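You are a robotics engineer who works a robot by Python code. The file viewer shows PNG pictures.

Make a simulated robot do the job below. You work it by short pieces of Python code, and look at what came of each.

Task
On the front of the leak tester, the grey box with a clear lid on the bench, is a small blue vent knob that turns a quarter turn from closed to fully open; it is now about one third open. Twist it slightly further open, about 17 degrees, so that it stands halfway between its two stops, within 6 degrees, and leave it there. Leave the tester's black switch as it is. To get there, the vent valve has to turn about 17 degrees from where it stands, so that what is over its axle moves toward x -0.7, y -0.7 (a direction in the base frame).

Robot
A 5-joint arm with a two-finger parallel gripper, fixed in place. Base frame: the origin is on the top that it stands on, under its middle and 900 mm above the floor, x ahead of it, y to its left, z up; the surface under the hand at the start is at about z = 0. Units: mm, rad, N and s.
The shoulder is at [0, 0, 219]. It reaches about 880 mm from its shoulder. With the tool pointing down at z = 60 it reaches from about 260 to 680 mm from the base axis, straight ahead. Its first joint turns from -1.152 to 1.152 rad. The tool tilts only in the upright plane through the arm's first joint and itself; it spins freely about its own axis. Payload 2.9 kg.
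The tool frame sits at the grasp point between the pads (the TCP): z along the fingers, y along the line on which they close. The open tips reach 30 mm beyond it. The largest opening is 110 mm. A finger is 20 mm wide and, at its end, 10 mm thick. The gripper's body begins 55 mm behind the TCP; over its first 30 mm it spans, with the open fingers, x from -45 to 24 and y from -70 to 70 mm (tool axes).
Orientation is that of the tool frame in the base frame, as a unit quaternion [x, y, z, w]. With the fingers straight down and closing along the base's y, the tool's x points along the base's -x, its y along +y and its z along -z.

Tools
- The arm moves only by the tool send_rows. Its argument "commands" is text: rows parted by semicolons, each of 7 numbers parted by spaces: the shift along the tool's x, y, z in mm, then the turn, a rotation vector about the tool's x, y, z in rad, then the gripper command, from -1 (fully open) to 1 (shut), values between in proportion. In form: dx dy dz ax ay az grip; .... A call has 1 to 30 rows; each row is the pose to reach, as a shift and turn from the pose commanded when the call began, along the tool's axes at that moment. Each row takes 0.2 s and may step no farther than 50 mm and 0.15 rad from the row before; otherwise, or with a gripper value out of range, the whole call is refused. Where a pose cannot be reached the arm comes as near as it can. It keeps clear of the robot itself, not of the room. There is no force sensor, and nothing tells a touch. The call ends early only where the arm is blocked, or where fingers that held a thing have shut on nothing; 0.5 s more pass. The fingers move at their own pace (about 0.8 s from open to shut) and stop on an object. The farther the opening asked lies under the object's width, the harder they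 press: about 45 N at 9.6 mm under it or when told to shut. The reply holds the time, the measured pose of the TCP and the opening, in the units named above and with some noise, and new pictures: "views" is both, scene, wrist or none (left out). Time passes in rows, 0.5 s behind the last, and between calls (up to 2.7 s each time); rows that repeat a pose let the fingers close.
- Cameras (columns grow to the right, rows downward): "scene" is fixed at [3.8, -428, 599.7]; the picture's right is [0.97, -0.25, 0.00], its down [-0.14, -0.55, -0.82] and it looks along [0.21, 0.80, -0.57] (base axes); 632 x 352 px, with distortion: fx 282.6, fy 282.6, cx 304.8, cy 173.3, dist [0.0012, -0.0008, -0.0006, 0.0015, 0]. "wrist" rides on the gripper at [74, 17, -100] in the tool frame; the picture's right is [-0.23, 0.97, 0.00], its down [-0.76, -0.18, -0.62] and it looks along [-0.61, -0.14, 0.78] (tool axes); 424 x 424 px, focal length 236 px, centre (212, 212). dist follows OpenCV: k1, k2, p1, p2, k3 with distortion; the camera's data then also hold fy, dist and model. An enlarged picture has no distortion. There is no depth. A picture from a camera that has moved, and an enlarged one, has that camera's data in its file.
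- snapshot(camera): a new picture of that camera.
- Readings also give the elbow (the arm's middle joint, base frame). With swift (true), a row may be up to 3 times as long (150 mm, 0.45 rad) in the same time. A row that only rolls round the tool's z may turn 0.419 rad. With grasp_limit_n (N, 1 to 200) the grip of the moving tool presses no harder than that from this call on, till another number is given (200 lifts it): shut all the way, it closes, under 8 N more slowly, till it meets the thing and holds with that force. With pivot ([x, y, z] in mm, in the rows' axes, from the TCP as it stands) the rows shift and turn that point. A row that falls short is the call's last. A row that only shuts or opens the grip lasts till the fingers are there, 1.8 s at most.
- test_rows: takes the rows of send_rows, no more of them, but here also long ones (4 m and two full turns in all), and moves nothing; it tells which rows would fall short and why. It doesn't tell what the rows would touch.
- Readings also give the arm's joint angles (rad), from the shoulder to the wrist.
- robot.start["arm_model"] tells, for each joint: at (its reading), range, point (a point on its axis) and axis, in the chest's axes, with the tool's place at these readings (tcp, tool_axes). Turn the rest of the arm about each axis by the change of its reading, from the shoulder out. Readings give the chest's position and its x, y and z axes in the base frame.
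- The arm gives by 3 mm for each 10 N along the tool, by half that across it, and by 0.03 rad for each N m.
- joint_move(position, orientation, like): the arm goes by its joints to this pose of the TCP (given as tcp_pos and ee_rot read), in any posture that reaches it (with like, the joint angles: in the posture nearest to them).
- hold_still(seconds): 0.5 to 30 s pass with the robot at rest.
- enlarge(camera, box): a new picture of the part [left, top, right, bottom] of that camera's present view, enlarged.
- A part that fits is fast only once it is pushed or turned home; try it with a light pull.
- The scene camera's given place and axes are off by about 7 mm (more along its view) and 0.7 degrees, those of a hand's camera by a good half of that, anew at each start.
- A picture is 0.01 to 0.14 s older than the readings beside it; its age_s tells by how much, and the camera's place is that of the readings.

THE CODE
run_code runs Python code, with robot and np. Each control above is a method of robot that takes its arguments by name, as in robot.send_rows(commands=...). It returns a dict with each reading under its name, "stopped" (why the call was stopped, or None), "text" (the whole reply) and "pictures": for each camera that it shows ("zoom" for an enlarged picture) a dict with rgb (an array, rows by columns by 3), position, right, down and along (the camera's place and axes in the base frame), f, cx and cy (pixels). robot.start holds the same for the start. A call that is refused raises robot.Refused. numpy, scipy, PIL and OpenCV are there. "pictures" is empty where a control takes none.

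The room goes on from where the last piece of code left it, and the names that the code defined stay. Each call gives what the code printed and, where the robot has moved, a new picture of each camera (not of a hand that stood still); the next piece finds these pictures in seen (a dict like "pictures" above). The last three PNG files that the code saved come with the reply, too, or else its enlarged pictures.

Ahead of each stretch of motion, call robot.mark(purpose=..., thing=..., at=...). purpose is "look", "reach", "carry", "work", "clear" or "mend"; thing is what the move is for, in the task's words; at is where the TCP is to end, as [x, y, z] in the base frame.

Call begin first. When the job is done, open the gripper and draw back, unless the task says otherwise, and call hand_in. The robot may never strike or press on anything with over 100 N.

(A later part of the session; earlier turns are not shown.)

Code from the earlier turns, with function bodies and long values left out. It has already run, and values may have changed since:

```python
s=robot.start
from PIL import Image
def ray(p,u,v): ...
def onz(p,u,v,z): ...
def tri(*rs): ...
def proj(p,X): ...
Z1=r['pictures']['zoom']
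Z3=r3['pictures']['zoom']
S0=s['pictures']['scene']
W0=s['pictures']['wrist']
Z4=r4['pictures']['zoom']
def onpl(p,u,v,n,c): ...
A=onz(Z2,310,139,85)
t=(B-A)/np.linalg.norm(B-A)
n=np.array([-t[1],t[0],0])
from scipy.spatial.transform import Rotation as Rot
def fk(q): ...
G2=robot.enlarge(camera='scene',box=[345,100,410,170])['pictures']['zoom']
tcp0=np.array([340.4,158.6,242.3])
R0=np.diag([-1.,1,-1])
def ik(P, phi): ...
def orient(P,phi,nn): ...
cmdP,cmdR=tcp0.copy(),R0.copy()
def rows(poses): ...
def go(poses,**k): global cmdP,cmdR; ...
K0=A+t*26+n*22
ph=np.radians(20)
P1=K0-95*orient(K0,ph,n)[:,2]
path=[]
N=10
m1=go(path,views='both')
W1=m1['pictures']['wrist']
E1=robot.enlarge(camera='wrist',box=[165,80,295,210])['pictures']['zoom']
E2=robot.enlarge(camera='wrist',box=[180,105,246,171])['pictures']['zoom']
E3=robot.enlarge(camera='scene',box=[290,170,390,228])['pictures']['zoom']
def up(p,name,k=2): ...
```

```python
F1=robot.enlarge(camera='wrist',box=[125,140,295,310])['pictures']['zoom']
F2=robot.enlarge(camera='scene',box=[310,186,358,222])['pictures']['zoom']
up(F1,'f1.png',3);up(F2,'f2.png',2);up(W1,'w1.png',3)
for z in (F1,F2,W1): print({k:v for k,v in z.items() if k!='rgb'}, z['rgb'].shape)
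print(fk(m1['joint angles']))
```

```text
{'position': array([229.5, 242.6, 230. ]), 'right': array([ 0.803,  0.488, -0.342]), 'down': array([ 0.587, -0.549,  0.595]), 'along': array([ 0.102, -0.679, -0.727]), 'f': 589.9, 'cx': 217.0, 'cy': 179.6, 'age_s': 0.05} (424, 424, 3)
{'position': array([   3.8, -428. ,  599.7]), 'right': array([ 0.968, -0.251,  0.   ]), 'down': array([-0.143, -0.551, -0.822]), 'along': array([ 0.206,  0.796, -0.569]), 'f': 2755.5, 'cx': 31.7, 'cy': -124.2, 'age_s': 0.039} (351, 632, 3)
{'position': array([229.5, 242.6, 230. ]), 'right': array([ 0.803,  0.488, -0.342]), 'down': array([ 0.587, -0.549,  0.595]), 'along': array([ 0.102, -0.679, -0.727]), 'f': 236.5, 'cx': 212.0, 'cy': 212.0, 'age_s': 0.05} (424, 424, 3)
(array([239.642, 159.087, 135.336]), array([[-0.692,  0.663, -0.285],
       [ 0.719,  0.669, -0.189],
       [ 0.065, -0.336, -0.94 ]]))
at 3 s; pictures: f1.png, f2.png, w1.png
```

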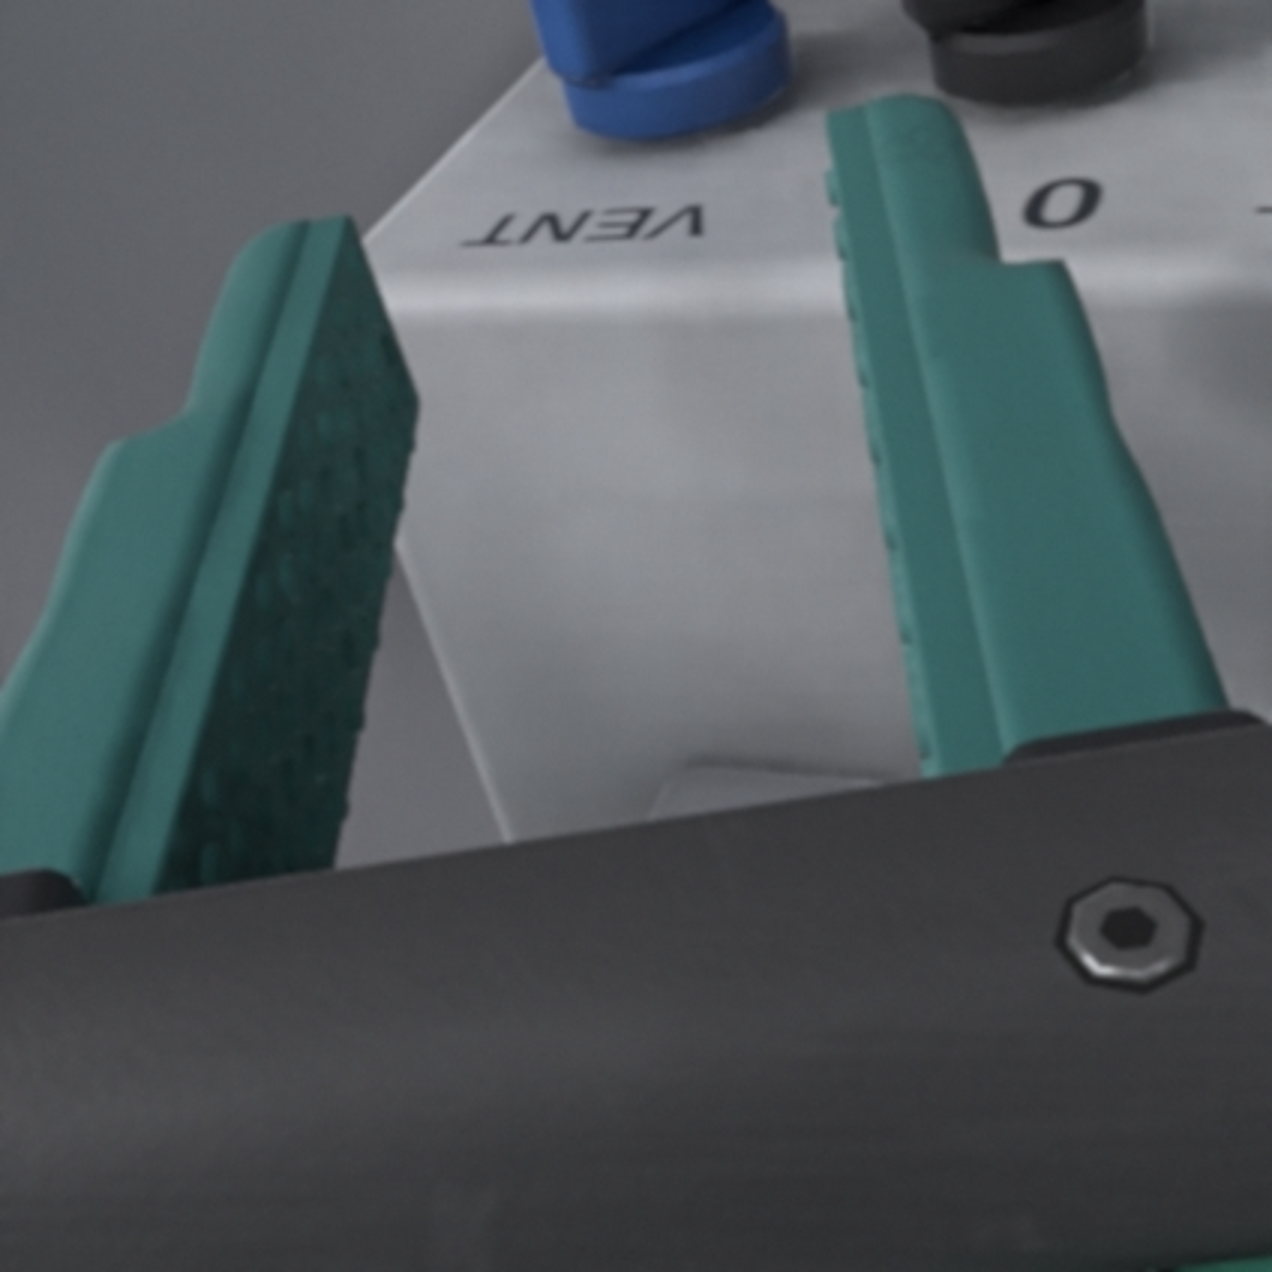

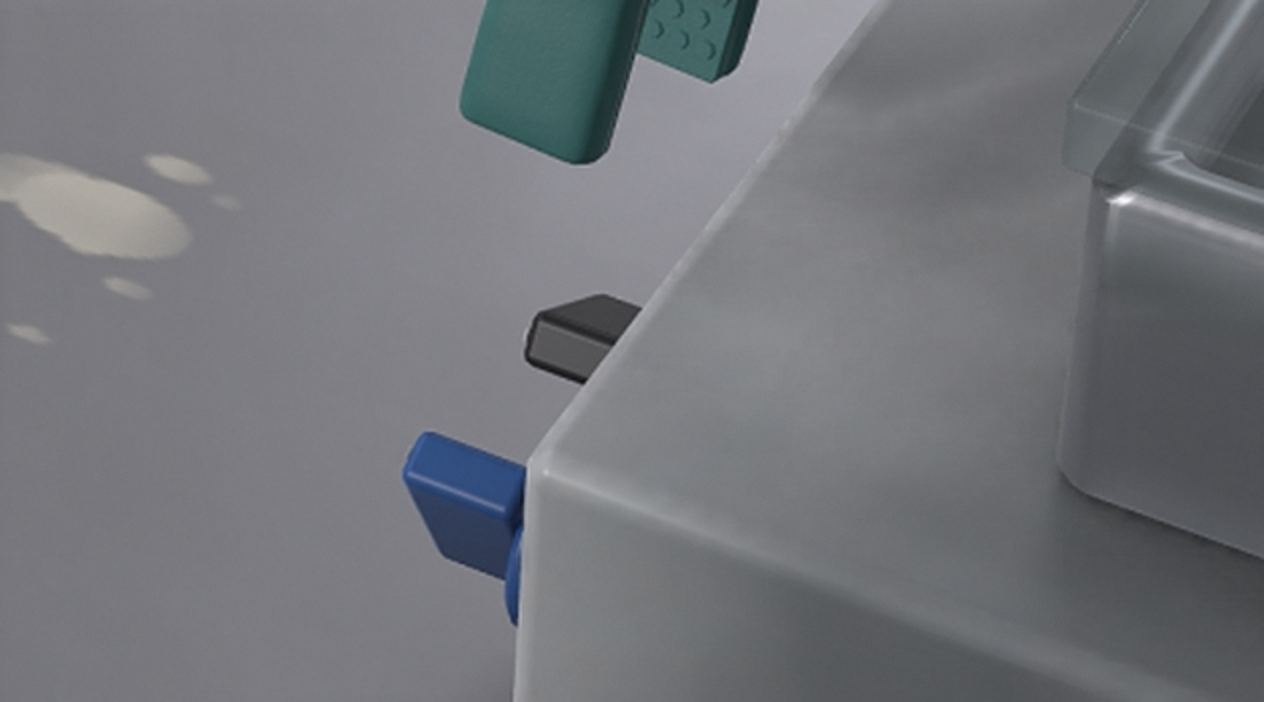

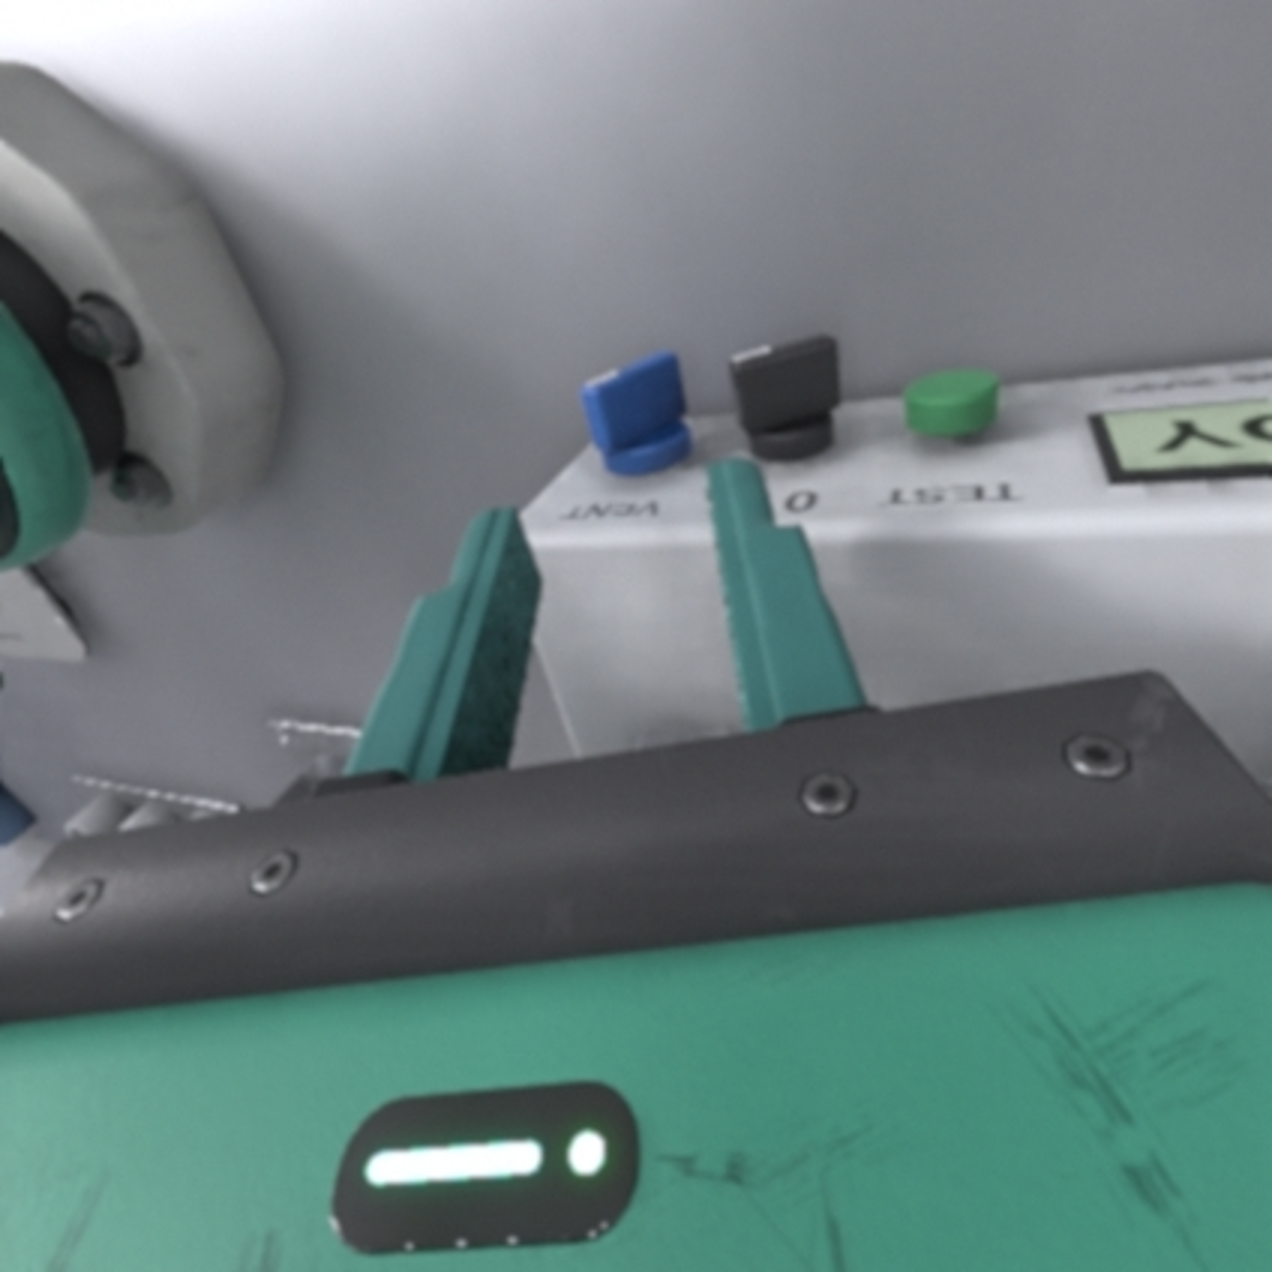

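```python
from scipy.optimize import least_squares
from scipy.ndimage import map_coordinates,gaussian_filter
def edge(p,a,b,k=1,m=5,sr=3,sig=0.8):
    im=gaussian_filter(p['rgb'].astype(float),(sig,sig,0));a=np.array(a,float)/k;b=np.array(b,float)/k
    d=(b-a);Ln=np.linalg.norm(d);d/=Ln;nn=np.array([-d[1],d[0]]);out=[]
    ss=np.arange(-sr,sr+.01,.1);h=min(4,Ln/m/2)
    for f in (np.arange(m)+.5)/m:
        c=a+f*(b-a);pts=c+ss[:,None,None]*nn+np.linspace(-h,h,5)[None,:,None]*d
        pr=np.stack([map_coordinates(im[...,j],[pts[...,1]-.5,pts[...,0]-.5],order=3,mode='nearest').mean(1) for j in range(3)],1)
        g=np.linalg.norm(np.gradient(pr,axis=0),axis=1);out.append(c+ss[g.argmax()]*nn)
    return np.array(out)
def camR(p): return Rot.from_matrix(np.c_[p['right'],p['down'],p['along']]).as_matrix()
def nrm(p,uv):
    uv=np.atleast_2d(uv);return np.c_[(uv[:,0]-p['cx'])/p['f'],(uv[:,1]-p['cy'])/p['f'],np.ones(len(uv))]
def pose(m):
    Pf,Rf=fk(m['joint angles']);Rm=Rot.from_quat(m['ee_rot'])
    return (Pf+np.array(m['tcp_pos']))/2,Rot.from_matrix([Rf,Rm.as_matrix()]).mean().as_matrix()
TP={0:(tcp0,R0),1:pose(m1)}
cRt=R0.T@camR(W0);cPt=np.mean([R0.T@(W0['position']-np.array(s['tcp_pos'])),TP[1][1].T@(W1['position']-np.array(m1['tcp_pos']))],0);print(cPt,R0.T@(W0['position']-tcp0),TP[1][1].T@(W1['position']-TP[1][0]))
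sil=[] # (camera, object, rays, sigma rad)
def add(cam,obj,p,segs,k,sg,**kw):
    for a,b in segs: sil.append((cam,obj,nrm(p,edge(p,a,b,k,**kw)),sg))
add('s','box',F2,[((878,2),(545,438)),((516,635),(514,698))],2,6e-4)
add('s','box',E3,[((860,2),(690,228)),((487,600),(483,698))],2,6e-4)
add('s','box',Z1,[((262,51),(240,80)),((276,39),(296,45)),((470,95),(492,101))],1,1e-3,m=3,sr=2)
add(1,'box',F1,[((535,65),(368,235)),((397,550),(506,838))],3,1.5e-3)
add(0,'box',W0,[((179,6),(160,110)),((122,250),(95,370)),((660,268),(640,288))],2,2e-3,m=3,sr=2)
add(0,'box',Z3,[((110,62),(200,135))],1,1.5e-3)
add(1,'k0',E2,[((175,350),(226,545)),((360,231),(500,162)),((600,195),(632,390)),((525,156),(555,157))],2,6e-4,sig=1.5)
add('s','k0',Z4,[((254,132),(318,157)),((232,178),(255,224)),((266,233),(302,247))],1,3e-4,sig=1.2)
add(1,'sw',E1,[((510,285),(526,390)),((610,230),(700,206)),((745,230),(752,350))],2,8e-4,sig=1.2)
add('s','sw',Z4,[((340,37),(378,25)),((390,25),(412,33)),((335,82),(366,94))],1,3e-4,sig=1.2)
# finger points: camera, pose, (x sign, y), pixel ray
fp=[(0,0,1,-55,nrm(W0,np.array([237,362])/2),3e-3),(0,0,-1,-55,nrm(W0,np.array([262,408])/2),3e-3),(0,0,1,55,nrm(W0,np.array([595,286])/2),3e-3),(0,0,-1,55,nrm(W0,np.array([595,342])/2),4e-3),
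(1,1,1,-19,nrm(F1,np.array([349,215])/3),1e-3),(1,1,-1,-19,nrm(F1,np.array([420,402])/3),1.5e-3),(1,1,1,19,nrm(F1,np.array([827,112])/3),1e-3),
('s',0,1,55,nrm(G2,[233,212]),8e-4),('s',0,-1,55,nrm(G2,[265,209]),8e-4),('s',1,-1,19,nrm(F2,np.array([712,83])/2),4e-4)]
fl=[(1,-19,nrm(F1,np.array([152,895])/3)),(-1,-19,nrm(F1,np.array([332,868])/3)),(1,19,nrm(F1,np.array([927,775])/3))]
scr=nrm(W1,np.array([(78,900),(273,872),(828,794),(1097,756)])/3)
par=dict(wx=(0,2.5),wy=(0,2.5),wz=(0,3),wa=(0,.007),wb=(0,.007),wc=(0,.007),sx=(0,6),sy=(0,6),sz=(0,6),sa=(0,.01),sb=(0,.01),sc=(0,.01),
 ax=(210,30),ay=(110,30),yaw=(.79,.1),W=(260,30),D=(255,30),H=(88,20),rb=(4,1),kt=(26,20),kz=(50,20),n1=(30,5),L=(31,5),T=(7.5,3),rk=(1.5,.4),st=(70,20),th_k0=(-.49,.3),th_sw=(-.78,.3),
 fx=(10,.5),fz=(30,.5),fy=(0,.4),s1=(20,10),s2=(45,10),s3=(-63,10),s4=(24,.7),p1x=(0,.3),p1y=(0,.3),p1z=(0,.3))
def tp(v,i): return TP[i][0]+np.array([v.get('p%d%s'%(i,c),0) for c in 'xyz']),TP[i][1]
def cam(v,c):
    if c=='s': return S0['position']+np.array([v['sx'],v['sy'],v['sz']]),camR(S0)@Rot.from_rotvec([v['sa'],v['sb'],v['sc']]).as_matrix()
    P,R=tp(v,c);return P+R@(cPt+np.array([v['wx'],v['wy'],v['wz']])),R@cRt@Rot.from_rotvec([v['wa'],v['wb'],v['wc']]).as_matrix()
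ez=np.array([0,0,1.]);SG=np.array([[a,b,c] for a in(-1,1) for b in(-1,1) for c in(-1,1)])
def frame(v):
    t=np.array([np.cos(v['yaw']),np.sin(v['yaw']),0]);return np.array([v['ax'],v['ay'],0]),t,np.array([-t[1],t[0],0])
def obj(v,o):
    A,t,n=frame(v)
    if o=='box': c=A+t*v['W']/2-n*v['D']/2+ez*v['H']/2;M=np.c_[t,n,ez];h=np.array([v['W'],v['D'],v['H']])/2;r=v['rb']
    else:
        th=v['th_'+o];c=A+t*v['st' if o=='sw' else 'kt']+ez*v['kz']+n*(v['n1']-10)
        M=np.c_[np.sin(th)*t+np.cos(th)*ez,np.cos(th)*t-np.sin(th)*ez,n];h=np.array([v['L']/2,v['T']/2,10]);r=v['rk']
    return c+(SG*(h-r))@M.T,r
from scipy.spatial import ConvexHull
def silres(v,c,o,rays):
    P,R=cam(v,c);X,r=obj(v,o);Y=(X-P)@R
    md=(Y/np.linalg.norm(Y,axis=1)[:,None]).mean(0);Q=Rot.align_vectors([ez],[md])[0].as_matrix();Yq=Y@Q.T
    hv=ConvexHull(Yq[:,:2]/Yq[:,2:]).vertices;a=Y[hv];b=Y[np.roll(hv,-1)]
    d=rays/np.linalg.norm(rays,axis=1)[:,None]
    N=np.cross(b,a);N/=np.linalg.norm(N,axis=1)[:,None];ang=d@N.T;j=ang.argmax(1)
    e=b[j]-a[j];dep=np.linalg.norm(np.cross(a[j],e),axis=1)/np.linalg.norm(np.cross(d,e),axis=1)
    return ang.max(1)-r/dep
def pr(v,c,X):
    P,R=cam(v,c);Y=(np.atleast_2d(X)-P)@R;return Y[:,:2]/Y[:,2:]
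def res(x,show=False):
    v=dict(zip(par,x));out=[np.array([(v[k]-m)/sg for k,(m,sg) in par.items()])]
    for c,o,rays,sg in sil:
        out.append(silres(v,c,o,rays)/sg)
        if show:print(c,o,out[-1].round(1))
    for c,i,xs,y,ry,sg in fp:
        P,R=tp(v,i);out.append((pr(v,c,P+R@np.array([xs*v['fx'],y+np.sign(y)*v['fy'],v['fz']]))-ry[:,:2]).ravel()/sg)
        if show:print('f',c,out[-1].round(1))
    P,R=tp(v,1)
    for xs,y,ry in fl:
        a,b=pr(v,1,[P+R@np.array([xs*v['fx'],y+np.sign(y)*v['fy'],z]) for z in(30,-40)]);e=(b-a)/np.linalg.norm(b-a);q=ry[0,:2]-a
        out.append(np.array([e[0]*q[1]-e[1]*q[0]])/2e-3)
    out.append((pr(v,1,[P+R@np.array([v['s4'],y,v['s3']]) for y in(-v['s2'],-v['s1'],v['s1'],v['s2'])])-scr[:,:2]).ravel()/4e-3)
    if show:print(out[-4:])
    return np.concatenate(out)
def solve(v0=None,show=False):
    x0=np.array([(v0 or {}).get(k,m) for k,(m,sg) in par.items()])
    so=least_squares(res,x0,x_scale=[sg for m,sg in par.values()],loss='soft_l1',f_scale=2,max_nfev=60)
    sd=np.sqrt(np.diag(np.linalg.inv(so.jac.T@so.jac)));res(so.x,show)
    print('cost',so.cost,'; '.join('%s %.3f±%.3f'%(k,a,b) for k,a,b in zip(par,so.x,sd)))
    return dict(zip(par,so.x))
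V=solve(show=True);print(np.degrees([V['th_k0'],V['th_sw'],V['yaw']]))
```

```text
[  73.263   16.857 -101.503] [  73.5   17.  -101.6] [  72.908   17.277 -101.638]
s box [ 1.  -1.  -0.2 -0.9 -1.4]
s box [0.5 0.4 0.3 0.3 0.5]
s box [ 0.5 -0.4 -0.9 -1.7  1.1]
s box [0.4 0.4 0.5 0.5 0.4]
s box [-0.  -0.3 -0.7]
s box [1.8 1.9 1.9]
s box [1.3 1.4 1.2]
1 box [0.  0.1 0.1 0.1 0.2]
1 box [0.4 0.4 0.2 0.1 0. ]
0 box [ 0.2 -0.5 -1.6]
0 box [-4.4 -0.7 -1.1]
0 box [-1.3 -1.2 -1. ]
0 box [-0.6 -0.3 -0.4 -0.2  0.1]
1 k0 [1.  1.1 0.7 0.5 0.3]
1 k0 [-0.3 -0.1 -0.1  0.1  0.3]
1 k0 [-0.3 -0.3 -0.1  0.   0.1]
1 k0 [0.6 0.7 0.8 0.8 0.7]
s k0 [1.  1.  0.9 0.9 0.9]
s k0 [-0.5 -0.3 -0.1  0.   0.2]
s k0 [-0.7 -0.7 -0.6 -0.6 -0.6]
1 sw [-0.6 -0.7 -0.8 -0.8 -1.1]
1 sw [ 1.7 -0.  -1.8 -3.6 -5.1]
1 sw [-0.4 -0.2 -0.1  0.   0.1]
s sw [ -5.7 -10.2 -11.2  -7.6  -4. ]
s sw [0.5 0.5 0.5 0.5 0.5]
s sw [10.6  7.9  5.1  2.4 -0.3]
f 0 [-0.6 -1.5]
f 0 [ 0.1 -0.8]
f 0 [-0.1 -1.2]
f 0 [0.1 0.2]
f 1 [ 0.  -0.2]
f 1 [-0.1  0.2]
f 1 [-1.8  1.5]
f s [-0.7  0.1]
f s [-0.9 -1. ]
f s [1.  1.4]
[array([0.651]), array([0.009]), array([1.909]), array([-0.085, -0.302, -0.496, -0.01 , -0.393,  0.044, -0.017,  0.094])]
cost 166.15305554167026 wx -1.231±0.601; wy 3.850±0.364; wz 0.457±0.706; wa 0.002±0.003; wb -0.002±0.003; wc -0.003±0.002; sx 0.540±2.872; sy 0.757±2.865; sz -18.878±4.055; sa 0.016±0.005; sb -0.002±0.004; sc 0.007±0.002; ax 205.444±0.691; ay 109.112±0.565; yaw 0.776±0.003; W 255.930±1.298; D 255.000±30.000; H 85.496±0.910; rb 2.411±1.284; kt 30.113±0.577; kz 41.129±0.904; n1 27.942±0.389; L 30.412±0.361; T 8.773±0.318; rk 1.169±0.437; st 72.973±0.662; th_k0 -0.507±0.009; th_sw -0.621±0.009; fx 9.564±0.117; fz 29.597±0.528; fy 0.799±0.151; s1 25.383±0.327; s2 46.216±0.507; s3 -63.405±0.704; s4 23.137±0.465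; p1x 0.191±0.291; p1y 0.184±0.283; p1z -0.453±0.386
[-29.067 -35.596  44.459]
at 3 s; pictures: none, as the robot has not moved
```

```python
par.update(Ls=(31,5),Ts=(8,3),n1s=(30,5),kzs=(0,10),dl=(0,3e-4))
def obj(v,o):
    A,t,n=frame(v)
    if o=='box': c=A+t*v['W']/2-n*v['D']/2+ez*v['H']/2;M=np.c_[t,n,ez];h=np.array([v['W'],v['D'],v['H']])/2;r=v['rb']
    else:
        sw=o=='sw';x='s' if sw else ''
        th=v['th_'+o];c=A+t*v['st' if sw else 'kt']+ez*(v['kz']+sw*v['kzs'])+n*(v['n1'+x]-10)
        M=np.c_[np.sin(th)*t+np.cos(th)*ez,np.cos(th)*t-np.sin(th)*ez,n];h=np.array([v['L'+x]/2,v['T'+x]/2,10]);r=v['rk']
    return c+(SG*(h-r))@M.T,r
V=solve(V,show=True);print(np.degrees([V['th_k0'],V['th_sw'],V['yaw']]))
```

```text
s box [ 1.4 -0.5  0.4 -0.1 -0.5]
s box [-0.1 -0.1 -0.2 -0.2  0. ]
s box [ 0.4 -0.4 -0.8 -1.5  1.4]
s box [-0.1 -0.1  0.1  0.2  0.3]
s box [-0.1 -0.3 -0.7]
s box [-0.2 -0.  -0. ]
s box [0.3 0.4 0.3]
1 box [0.2 0.2 0.2 0.1 0.2]
1 box [0.  0.1 0.2 0.3 0.4]
0 box [-0.1 -0.6 -1.5]
0 box [-3.1  0.8  0.7]
0 box [-0.1 -0.2 -0. ]
0 box [ 0.1  0.1 -0.1 -0.1  0.1]
1 k0 [-0.   0.2 -0.  -0.1 -0.1]
1 k0 [-0.4 -0.4 -0.5 -0.4 -0.4]
1 k0 [ 0.1 -0.1 -0.  -0.1 -0.1]
1 k0 [0.3 0.3 0.3 0.2 0.1]
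s k0 [0.1 0.1 0.  0.1 0.2]
s k0 [0.  0.3 0.6 0.8 1.1]
s k0 [-0.1 -0.2 -0.2 -0.2 -0.2]
1 sw [0.  0.1 0.1 0.2 0. ]
1 sw [ 1.4  0.5 -0.4 -1.5  1.8]
1 sw [-0.1 -0.1 -0.1 -0.2 -0.2]
s sw [ 2.3 -2.5 -7.3 -7.3 -3.6]
s sw [1. 1. 1. 1. 1.]
s sw [ 0.3  0.1 -0.1 -0.2 -0.4]
f 0 [ 0.3 -1.5]
f 0 [ 0.9 -0.9]
f 0 [-0.7 -1.2]
f 0 [-0.2  0.1]
f 1 [ 0.2 -0. ]
f 1 [ 0. -0.]
f 1 [-1.2  1.2]
f s [-0.1  0.5]
f s [-0.1 -0.7]
f s [ 2. -0.]
[array([0.071]), array([-0.314]), array([1.941]), array([ 0.023, -0.243, -0.618,  0.052, -0.495,  0.02 ,  0.034,  0.007])]
cost 68.55308416324065 wx -0.893±0.672; wy 4.261±0.400; wz -0.730±0.715; wa 0.003±0.003; wb -0.005±0.003; wc -0.002±0.002; sx 11.616±3.310; sy 0.913±2.733; sz -5.957±3.421; sa 0.000±0.004; sb -0.016±0.004; sc 0.007±0.002; ax 204.226±0.612; ay 107.586±0.572; yaw 0.783±0.004; W 257.633±1.108; D 255.000±30.000; H 85.321±0.824; rb 3.586±0.976; kt 31.600±0.529; kz 40.401±0.769; n1 28.195±0.324; L 31.125±0.348; T 8.987±0.317; rk 1.346±0.394; st 74.535±0.604; th_k0 -0.494±0.009; th_sw -0.796±0.020; fx 9.604±0.122; fz 29.734±0.498; fy 1.020±0.159; s1 25.677±0.355; s2 46.728±0.557; s3 -64.125±0.684; s4 23.073±0.464; p1x 0.132±0.279; p1y 0.236±0.292; p1z -0.102±0.292; Ls 25.439±0.443; Ts 13.627±0.249; n1s 27.072±0.342; kzs -0.488±0.269; dl 0.000±0.000
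[-28.296 -45.619  44.835]
at 3 s; pictures: none, as the robot has not moved
```

```python
def contact(v,th,sl=11.5,nc=23,gap=0):
    A,t,n=frame(v);c=A+t*v['kt']+ez*v['kz']+n*nc
    return c+sl*(np.sin(th)*t+np.cos(th)*ez)+(v['T']/2+gap)*(np.cos(th)*t-np.sin(th)*ez)
EDGE=np.array([0,19.,30])
def tool_for(E,phi,v):
    A,t,n=frame(v);P=E.copy()
    nn=n-0.75*0.19*np.tan(phi)*t;nn/=np.linalg.norm(nn)
    for _ in range(8):
        R=orient(P,phi,nn);P=E-R@EDGE
    return P,R
A,t,n=frame(V);ph2=np.radians(12)
E0=cmdP+cmdR@EDGE;Epre=contact(V,V['th_k0'])+3.5*t+0.5*ez
Kc=A+t*V['kt']+ez*V['kz'];loc=lambda X:np.array([t@(X-Kc),n@(X-Kc),(X-Kc)[2]])
path=[];N=7
for i in range(1,N+1):
    u=i/N;u=u*u*(3-2*u)
    P,R=tool_for(E0+(Epre-E0)*u,ph+(ph2-ph)*u,V);path.append((P,R,38))
    print(P,loc(P+R@EDGE),loc(P+R@np.array([-10,30,30])))
tr=robot.test_rows(commands=rows(path))['text'];print(tr,ik(P,ph2))
if 'every row is in reach' in tr:
    robot.mark(purpose='reach',thing='blue vent knob',at=[float(x) for x in P])
    m2=go(path,views='both')
    H1=robot.enlarge(camera='wrist',box=[190,100,310,220])['pictures']['zoom']
    H2=robot.enlarge(camera='scene',box=[316,200,340,222])['pictures']['zoom']
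    up(H1,'h1.png',2);up(H2,'h2.png',2)
```

```text
[238.597 157.901 133.465] [36.345 14.329 58.609] [46.969  4.888 54.25 ]
[233.392 154.819 126.381] [31.152 15.64  51.675] [41.845  6.166 47.566]
[226.279 150.608 116.67 ] [24.051 17.433 42.193] [34.83   7.913 38.43 ]
[218.532 146.025 106.061] [16.314 19.387 31.861] [27.175  9.817 28.478]
[211.428 141.824  96.297] [ 9.212 21.18  22.379] [20.136 11.564 19.345]
[206.236 138.754  89.14 ] [ 4.019 22.492 15.445] [14.982 12.843 12.667]
[204.224 137.565  86.361] [ 2.005 23.    12.756] [12.981 13.338 10.077]
max step [np.float64(13.912583748252304), 0.04248973993331858]
every row is in reach [0.144 2.418 0.789]
max step [np.float64(13.912583748252304), 0.04248973993331858]
clock: 4.5
tcp_pos: [204.4, 137.6, 84.7]
ee_rot: [0.372, 0.923, -0.084, -0.058]
gripper_width: 38.0
joint angles: [-0.592, 0.145, 0.0, 2.421, 0.0, 0.782, 1.356]
elbow: [65.4, 44.0, 549.4]
joints allow a turn about the tool's z of: [1.571, -4.363]
chest position: [0.4, 0.4, 219.7]
chest axes: [[1.0, 0.0, 0.0], [0.0, 1.0, 0.0], [0.0, 0.0, 1.0]]
cmd [204.224 137.565  86.361] [ 0.37   0.923 -0.086 -0.059] stopped None
at 4 s; pictures: scene, wrist, h1.png, h2.png
```

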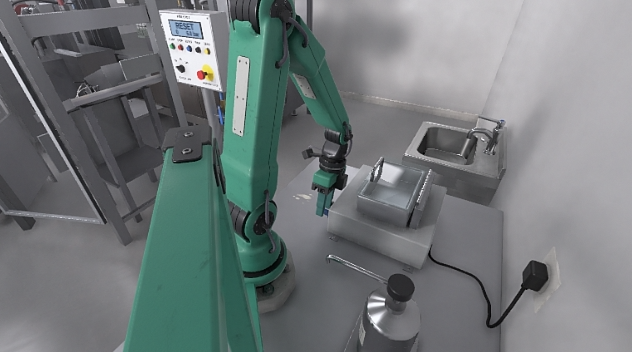

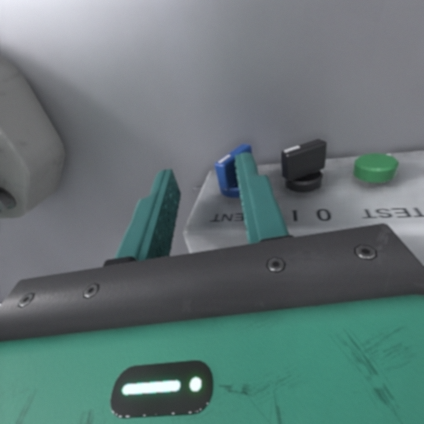

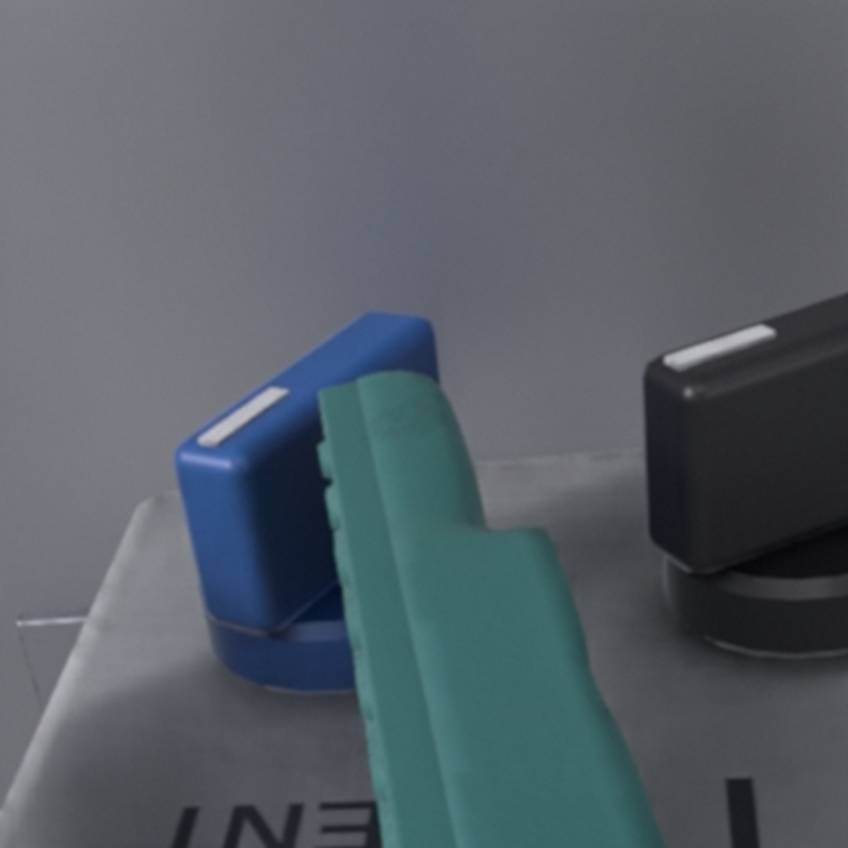

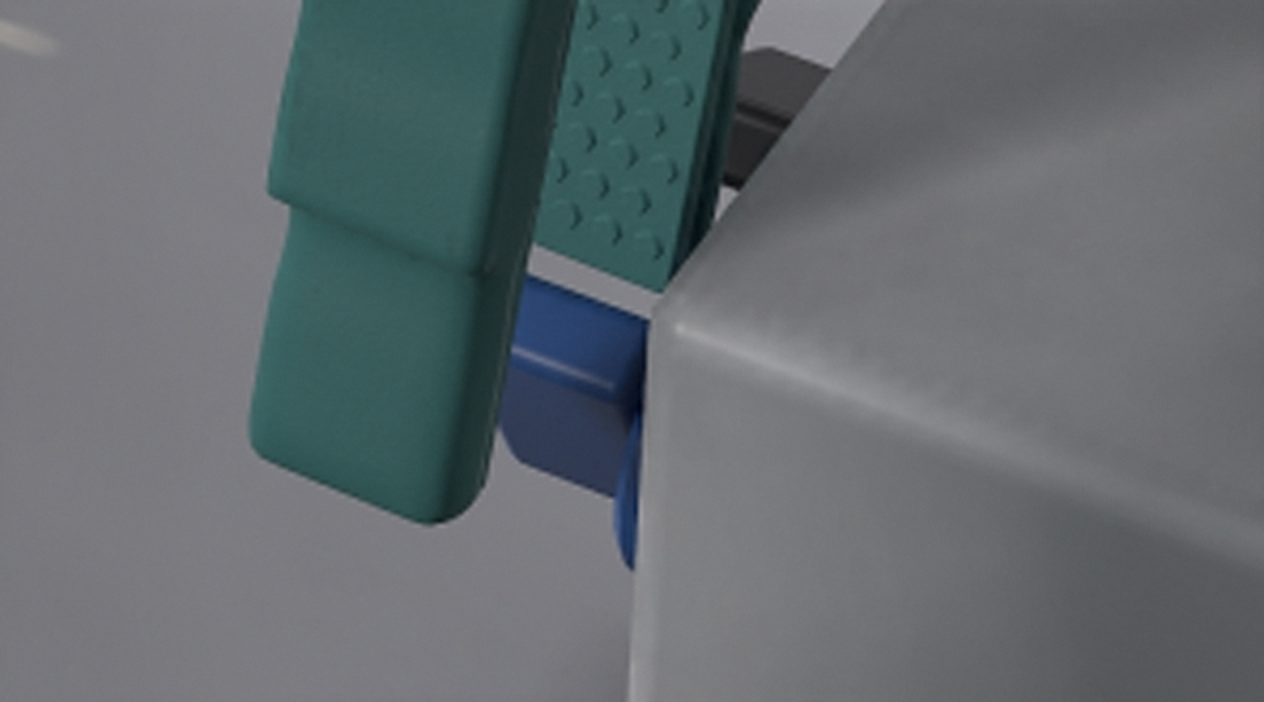

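```python
TP[2]=pose(m2);print(TP[2][0],fk(m2['joint angles'])[0])
par.update({k:(0,.5) for k in('p2x','p2y','p2z')});par.update({'p%d%s'%(i,c):(0,.001) for i in(1,2) for c in 'abc'})
def tp(v,i): return TP[i][0]+np.array([v.get('p%d%s'%(i,c),0) for c in 'xyz']),TP[i][1]@Rot.from_rotvec([v.get('p%d%s'%(i,c),0) for c in 'abc']).as_matrix()
sil=[q for q in sil if q[1]!='sw']
for k in ('Ls','Ts','n1s','kzs','dl','st','th_sw'):par.pop(k)
add(2,'k0',H1,[((179,475),(202,598)),((190,438),(362,317)),((378,313),(418,317)),((434,335),(439,372))],2,6e-4,sig=1.2)
add(2,'box',H1,[((135,512),(92,605)),((78,635),(3,800))],2,1.5e-3)
add('s','k0',H2,[((532,275),(644,319)),((530,465),(608,495))],2,3e-4,sig=1.2)
fp.append(('s',2,-1,19,nrm(H2,np.array([662,294])/2),3e-4))
fp.append((2,2,1,19,nrm(H1,np.array([318,391])/2),8e-4))
V=solve(V,show=True);print(np.degrees([V['th_k0'],V['yaw']]))
A,t,n=frame(V);Kc=A+t*V['kt']+ez*V['kz']
P,R=tp(V,2)
for x in(-10,0,10):
    q=loc(P+R@np.array([x,19+V['fy'],V['fz']]));th=V['th_k0']
    print(q,'s',q[0]*np.sin(th)+q[2]*np.cos(th),'gap',q[0]*np.cos(th)-q[2]*np.sin(th)-V['T']/2)
```

```text
[204.363 137.51   85.038] [204.326 137.419  85.377]
Traceback (most recent call last):
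  File "code10", line 85, in solve
    so=least_squares(res,x0,x_scale=[sg for m,sg in par.values()],loss='soft_l1',f_scale=2,max_nfev=60)
  File "code10", line 71, in res
    out.append(silres(v,c,o,rays)/sg)
               ~~~~~~^^^^^^^^^^^^
  File "code10", line 59, in silres
    P,R=cam(v,c);X,r=obj(v,o);Y=(X-P)@R
                     ~~~^^^^^
  File "code11", line 8, in obj
    th=v['th_'+o];c=A+t*v['st' if sw else 'kt']+ez*(v['kz']+sw*v['kzs'])+n*(v['n1'+x]-10)
                                                               ~^^^^^^^
KeyError: 'kzs'
at 4 s; pictures: none, as the robot has not moved
```

```python
par['kzs']=(0,1)
V=solve(V,show=True);print(np.degrees([V['th_k0'],V['yaw']]))
A,t,n=frame(V);Kc=A+t*V['kt']+ez*V['kz']
def rel(V,i,th):
    P,R=tp(V,i)
    for x in(-10,0,10):
        q=loc(P+R@np.array([x,19+V['fy'],V['fz']]))
        print(q,'s',q[0]*np.sin(th)+q[2]*np.cos(th),'gap',q[0]*np.cos(th)-q[2]*np.sin(th)-V['T']/2)
rel(V,2,V['th_k0'])
```

```text
s box [ 1.4 -0.4  0.7  0.3  0. ]
s box [-0.3 -0.4 -0.5 -0.4 -0.3]
s box [-0.1 -0.7 -1.1 -1.6  1.4]
s box [-0.4 -0.4 -0.2 -0.2 -0.2]
s box [-0.4 -0.5 -0.9]
s box [-0.1  0.1  0.1]
s box [0.6 0.7 0.6]
1 box [0.4 0.5 0.5 0.5 0.6]
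1 box [0.1 0.1 0.1 0.2 0.3]
0 box [-0.3 -0.8 -1.7]
0 box [-3.3  0.7  0.6]
0 box [-0.3 -0.3 -0.2]
0 box [ 0.1  0.2 -0.  -0.   0.1]
1 k0 [-0.2  0.1 -0.2 -0.3 -0.3]
1 k0 [0.6 0.5 0.3 0.3 0.2]
1 k0 [0.2 0.  0.1 0.1 0. ]
1 k0 [-0.5 -0.5 -0.5 -0.6 -0.8]
s k0 [-0.2 -0.2 -0.2 -0.1 -0.1]
s k0 [0.5 0.5 0.5 0.4 0.3]
s k0 [-0.1 -0.2 -0.1 -0.2 -0.2]
2 k0 [ 0.3 -0.1  0.4  0.   0.3]
2 k0 [-2.3 -3.1  1.7  0.7 -0. ]
2 k0 [ 0.6  0.4  0.5  0.3 -0.3]
2 k0 [ 0.  0.  0.  0. -0.]
2 box [ 0.1  0.1 -0.   0.1  0.1]
2 box [ 0.1  0.1  0.1 -0.   0. ]
s k0 [-0. -0.  0.  0.  0.]
s k0 [-0.  -0.2 -0.1 -0.2 -0.2]
f 0 [ 0.2 -1.7]
f 0 [ 0.8 -1. ]
f 0 [-0.9 -0.9]
f 0 [-0.4  0.4]
f 1 [ 0.1 -0.3]
f 1 [-0.1  0.1]
f 1 [-1.7  1.6]
f s [-0.4  0.3]
f s [-0.3 -0.9]
f s [ 0.6 -0.6]
f s [0.4 0.7]
f 2 [ 0.6 -0.1]
[array([0.296]), array([-0.22]), array([1.412]), array([-0.055, -0.523, -0.563, -0.139, -0.416,  0.136,  0.045,  0.284])]
cost 40.38717802819865 wx -0.513±0.621; wy 4.205±0.370; wz -0.623±0.681; wa 0.001±0.003; wb -0.003±0.002; wc -0.004±0.002; sx 9.882±3.238; sy 1.687±2.516; sz -5.011±3.174; sa -0.002±0.004; sb -0.014±0.004; sc 0.006±0.002; ax 204.404±0.534; ay 107.039±0.464; yaw 0.784±0.003; W 258.539±0.971; D 255.000±30.000; H 84.533±0.758; rb 3.372±1.003; kt 31.893±0.419; kz 40.068±0.676; n1 28.624±0.315; L 31.976±0.266; T 8.283±0.245; rk 1.315±0.394; th_k0 -0.475±0.005; fx 9.654±0.106; fz 29.717±0.499; fy 0.989±0.133; s1 25.745±0.339; s2 46.865±0.528; s3 -63.996±0.658; s4 23.173±0.432; p1x 0.019±0.236; p1y 0.273±0.266; p1z -0.301±0.292; p2x 0.196±0.302; p2y 0.296±0.307; p2z 0.356±0.387; p1a -0.000±0.001; p1b 0.000±0.001; p1c -0.001±0.001; p2a -0.000±0.001; p2b -0.000±0.001; p2c 0.000±0.001; kzs 0.000±1.000
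[-27.225  44.929]
[ 3.757 13.363 11.817] s 8.78926286424316 gap 4.605857921947567
[ 3.587 23.352 12.254] s 9.255568606675 gap 4.654497934245497
[ 3.417 33.341 12.691] s 9.721874349106844 gap 4.703137946543426
at 4 s; pictures: none, as the robot has not moved
```

```python
def sweep(dv,N):
    E0=cmdP+cmdR@EDGE;path=[]
    for i in range(1,N+1):
        u=i/N;u=np.sin(u*np.pi/2)*.6+.4*u
        P,R=tool_for(E0+dv*u,ph2,V);path.append((P,R,38))
    return path
path=sweep(-8.3*t-0.6*ez,7)
robot.mark(purpose='work',thing='blue vent knob',at=[float(x) for x in path[-1][0]])
m3=go(path,views='both')
J1=robot.enlarge(camera='wrist',box=[190,100,310,220])['pictures']['zoom']
J2=robot.enlarge(camera='scene',box=[316,200,340,222])['pictures']['zoom']
up(J1,'j1.png',2);up(J2,'j2.png',2)
```

```text
max step [np.float64(1.5885090976225122), 0.0016499385867164026]
clock: 6.1
tcp_pos: [199.6, 133.1, 86.0]
ee_rot: [0.371, 0.923, -0.082, -0.057]
gripper_width: 38.7
joint angles: [-0.586, 0.122, 0.0, 2.445, 0.0, 0.775, 1.353]
elbow: [58.9, 40.7, 552.8]
joints allow a turn about the tool's z of: [1.571, -4.363]
chest position: [0.4, 0.4, 219.7]
chest axes: [[1.0, 0.0, 0.0], [0.0, 1.0, 0.0], [0.0, 0.0, 1.0]]
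cmd [198.393 131.645  85.754] [ 0.369  0.923 -0.086 -0.059] stopped None
at 6 s; pictures: scene, wrist, j1.png, j2.png
```

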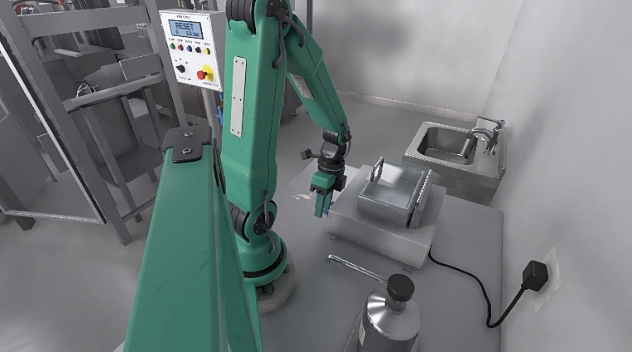

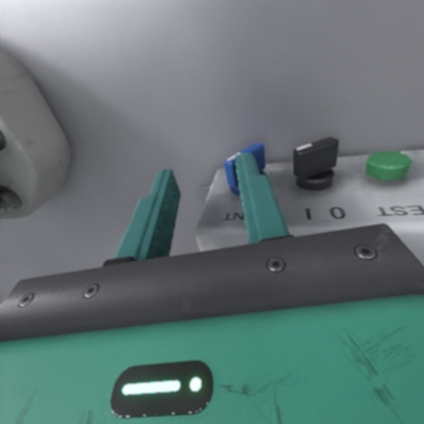

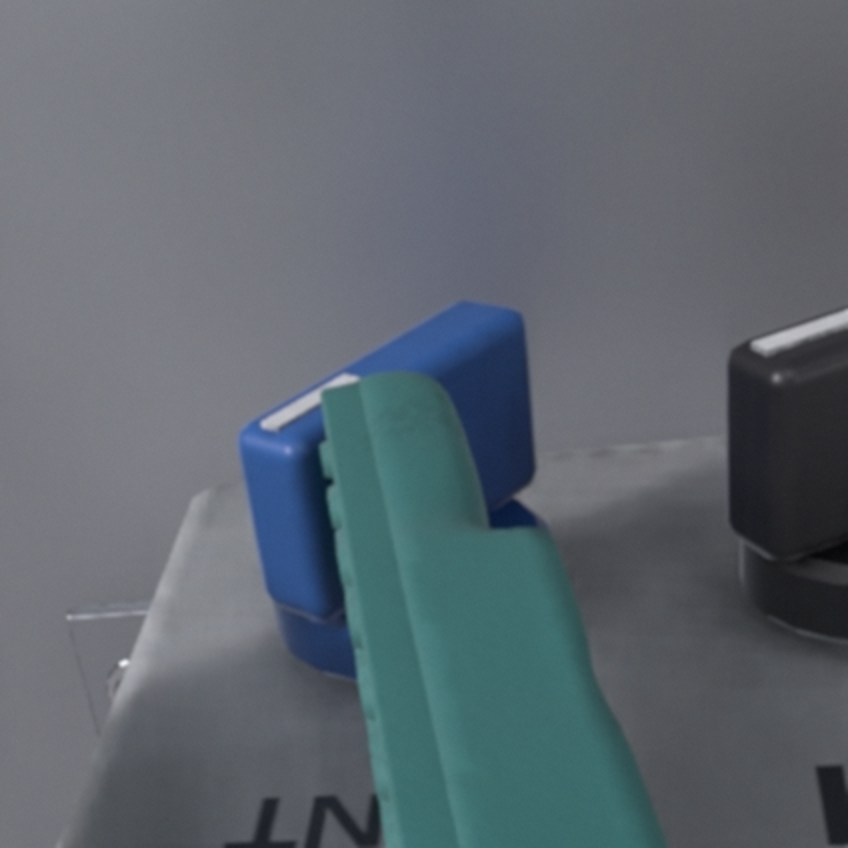

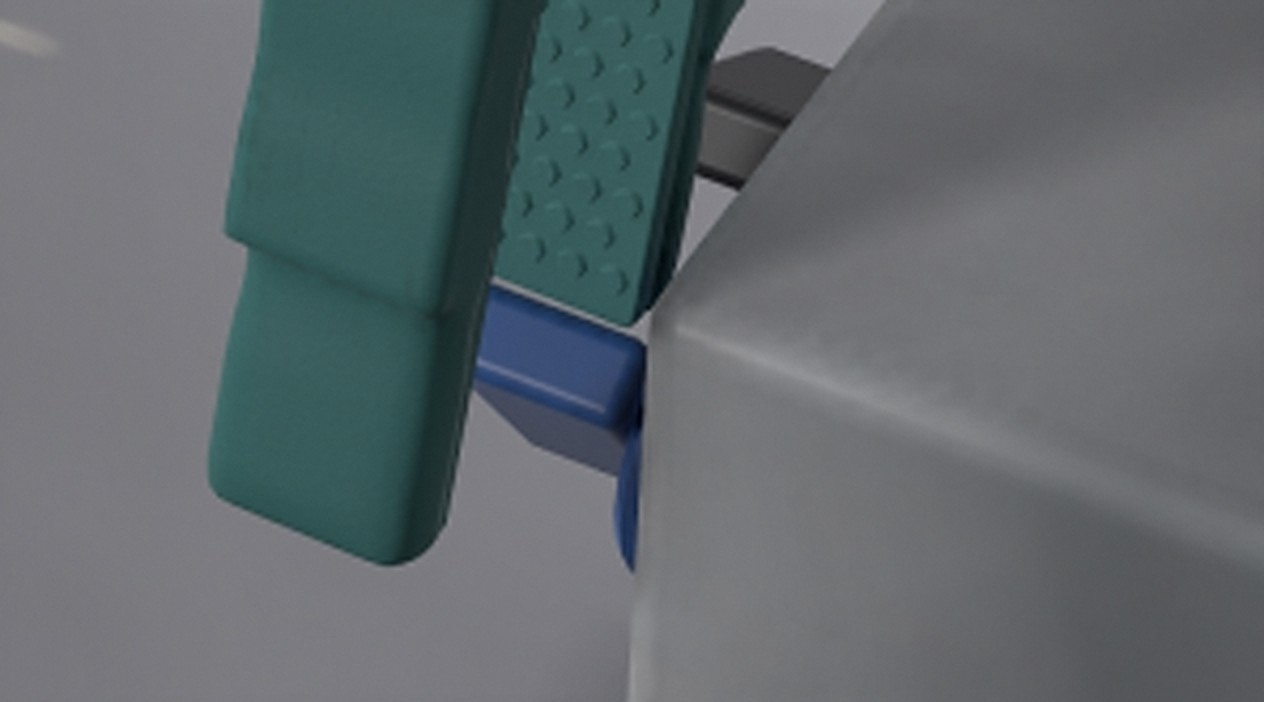

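```python
def newpose(i,m):
    TP[i]=pose(m);par.update({'p%d%s'%(i,c):(0,.5) for c in 'xyz'});par.update({'p%d%s'%(i,c):(0,.001) for c in 'abc'})
newpose(3,m3);par['th_k3']=(-.7,.3)
add(3,'k3',J1,[((241,455),(266,588)),((362,361),(455,305)),((474,303),(510,309)),((525,330),(535,455))],2,6e-4,sig=1.2)
add(3,'box',J1,[((190,505),(153,595)),((105,720),(65,830))],2,1.5e-3)
add('s','k3',J2,[((498,289),(630,340)),((540,447),(610,474)),((478,394),(526,438))],2,3e-4,sig=1.0,sr=1.8)
V=solve(V,show=False);print(np.degrees([V['th_k0'],V['th_k3']]))
for c,o,ry,sg in sil[-9:]:print(c,o,(silres(V,c,o,ry)/sg).round(1))
A,t,n=frame(V);Kc=A+t*V['kt']+ez*V['kz'];rel(V,3,V['th_k3'])
```

```text
cost 51.60390446768879 wx -0.083±0.598; wy 4.087±0.371; wz -0.661±0.675; wa -0.001±0.003; wb -0.001±0.002; wc -0.003±0.002; sx 9.309±3.177; sy 1.477±2.422; sz -5.576±3.104; sa -0.001±0.004; sb -0.013±0.004; sc 0.004±0.002; ax 204.911±0.520; ay 107.360±0.418; yaw 0.784±0.003; W 258.247±0.952; D 255.000±30.000; H 84.712±0.767; rb 3.009±1.079; kt 31.447±0.403; kz 39.976±0.661; n1 28.632±0.323; L 31.929±0.236; T 8.414±0.220; rk 1.390±0.368; th_k0 -0.478±0.005; fx 9.673±0.105; fz 29.670±0.507; fy 1.029±0.130; s1 25.727±0.336; s2 46.845±0.525; s3 -64.147±0.657; s4 23.482±0.418; p1x 0.042±0.219; p1y 0.303±0.250; p1z -0.400±0.298; p2x 0.349±0.262; p2y 0.275±0.273; p2z 0.281±0.362; p1a -0.000±0.001; p1b 0.000±0.001; p1c -0.001±0.001; p2a -0.000±0.001; p2b -0.001±0.001; p2c -0.000±0.001; kzs 0.000±1.000; p3x -0.129±0.277; p3y 0.001±0.290; p3z 0.200±0.417; p3a -0.001±0.001; p3b -0.000±0.001; p3c 0.001±0.001; th_k3 -0.629±0.007
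[-27.413 -36.017]
3 k3 [ 0.3  0.2  0.4  0.2 -0.2]
3 k3 [ 1.   0.5  0.4 -0.1 -0.4]
3 k3 [ 0.2  0.   0.  -0.1 -0.5]
3 k3 [-0.2  0.1  0.   0.1 -0.2]
3 box [0.3 0.4 0.4 0.4 0.4]
3 box [-1.4 -1.6 -1.8 -1.2 -2.1]
s k3 [0.  0.1 0.1 0.1 0.1]
s k3 [ 0.1  0.1  0.1 -0.   0. ]
s k3 [ 0.5  0.4  0.2  0.  -0.1]
[-3.341 13.543 13.147] s 12.598134935460685 gap 0.8209725640308339
[-3.505 23.532 13.58 ] s 13.04552076823088 gap 0.9433775073770025
[-3.669 33.521 14.014] s 13.49290660100106 gap 1.0657824507231854
at 6 s; pictures: none, as the robot has not moved
```

```python
path=sweep(-1.85*t-1.05*ez,4)
robot.mark(purpose='work',thing='blue vent knob',at=[float(x) for x in path[-1][0]])
m4=go(path,views='both')
L1=robot.enlarge(camera='wrist',box=[190,100,310,220])['pictures']['zoom']
L2=robot.enlarge(camera='scene',box=[316,200,340,222])['pictures']['zoom']
up(L1,'l1.png',2);up(L2,'l2.png',2)
```

```text
max step [np.float64(0.7019260861147473), 0.00045136548637421316]
clock: 7.3
tcp_pos: [196.3, 130.6, 84.7]
ee_rot: [0.37, 0.923, -0.085, -0.059]
gripper_width: 37.9
joint angles: [-0.585, 0.12, 0.0, 2.454, 0.0, 0.773, 1.349]
elbow: [58.9, 40.7, 552.8]
joints allow a turn about the tool's z of: [1.571, -4.363]
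chest position: [0.4, 0.4, 219.7]
chest axes: [[1.0, 0.0, 0.0], [0.0, 1.0, 0.0], [0.0, 0.0, 1.0]]
cmd [197.081 130.336  84.703] [ 0.37   0.923 -0.086 -0.06 ] stopped None
at 7 s; pictures: scene, wrist, l1.png, l2.png
```

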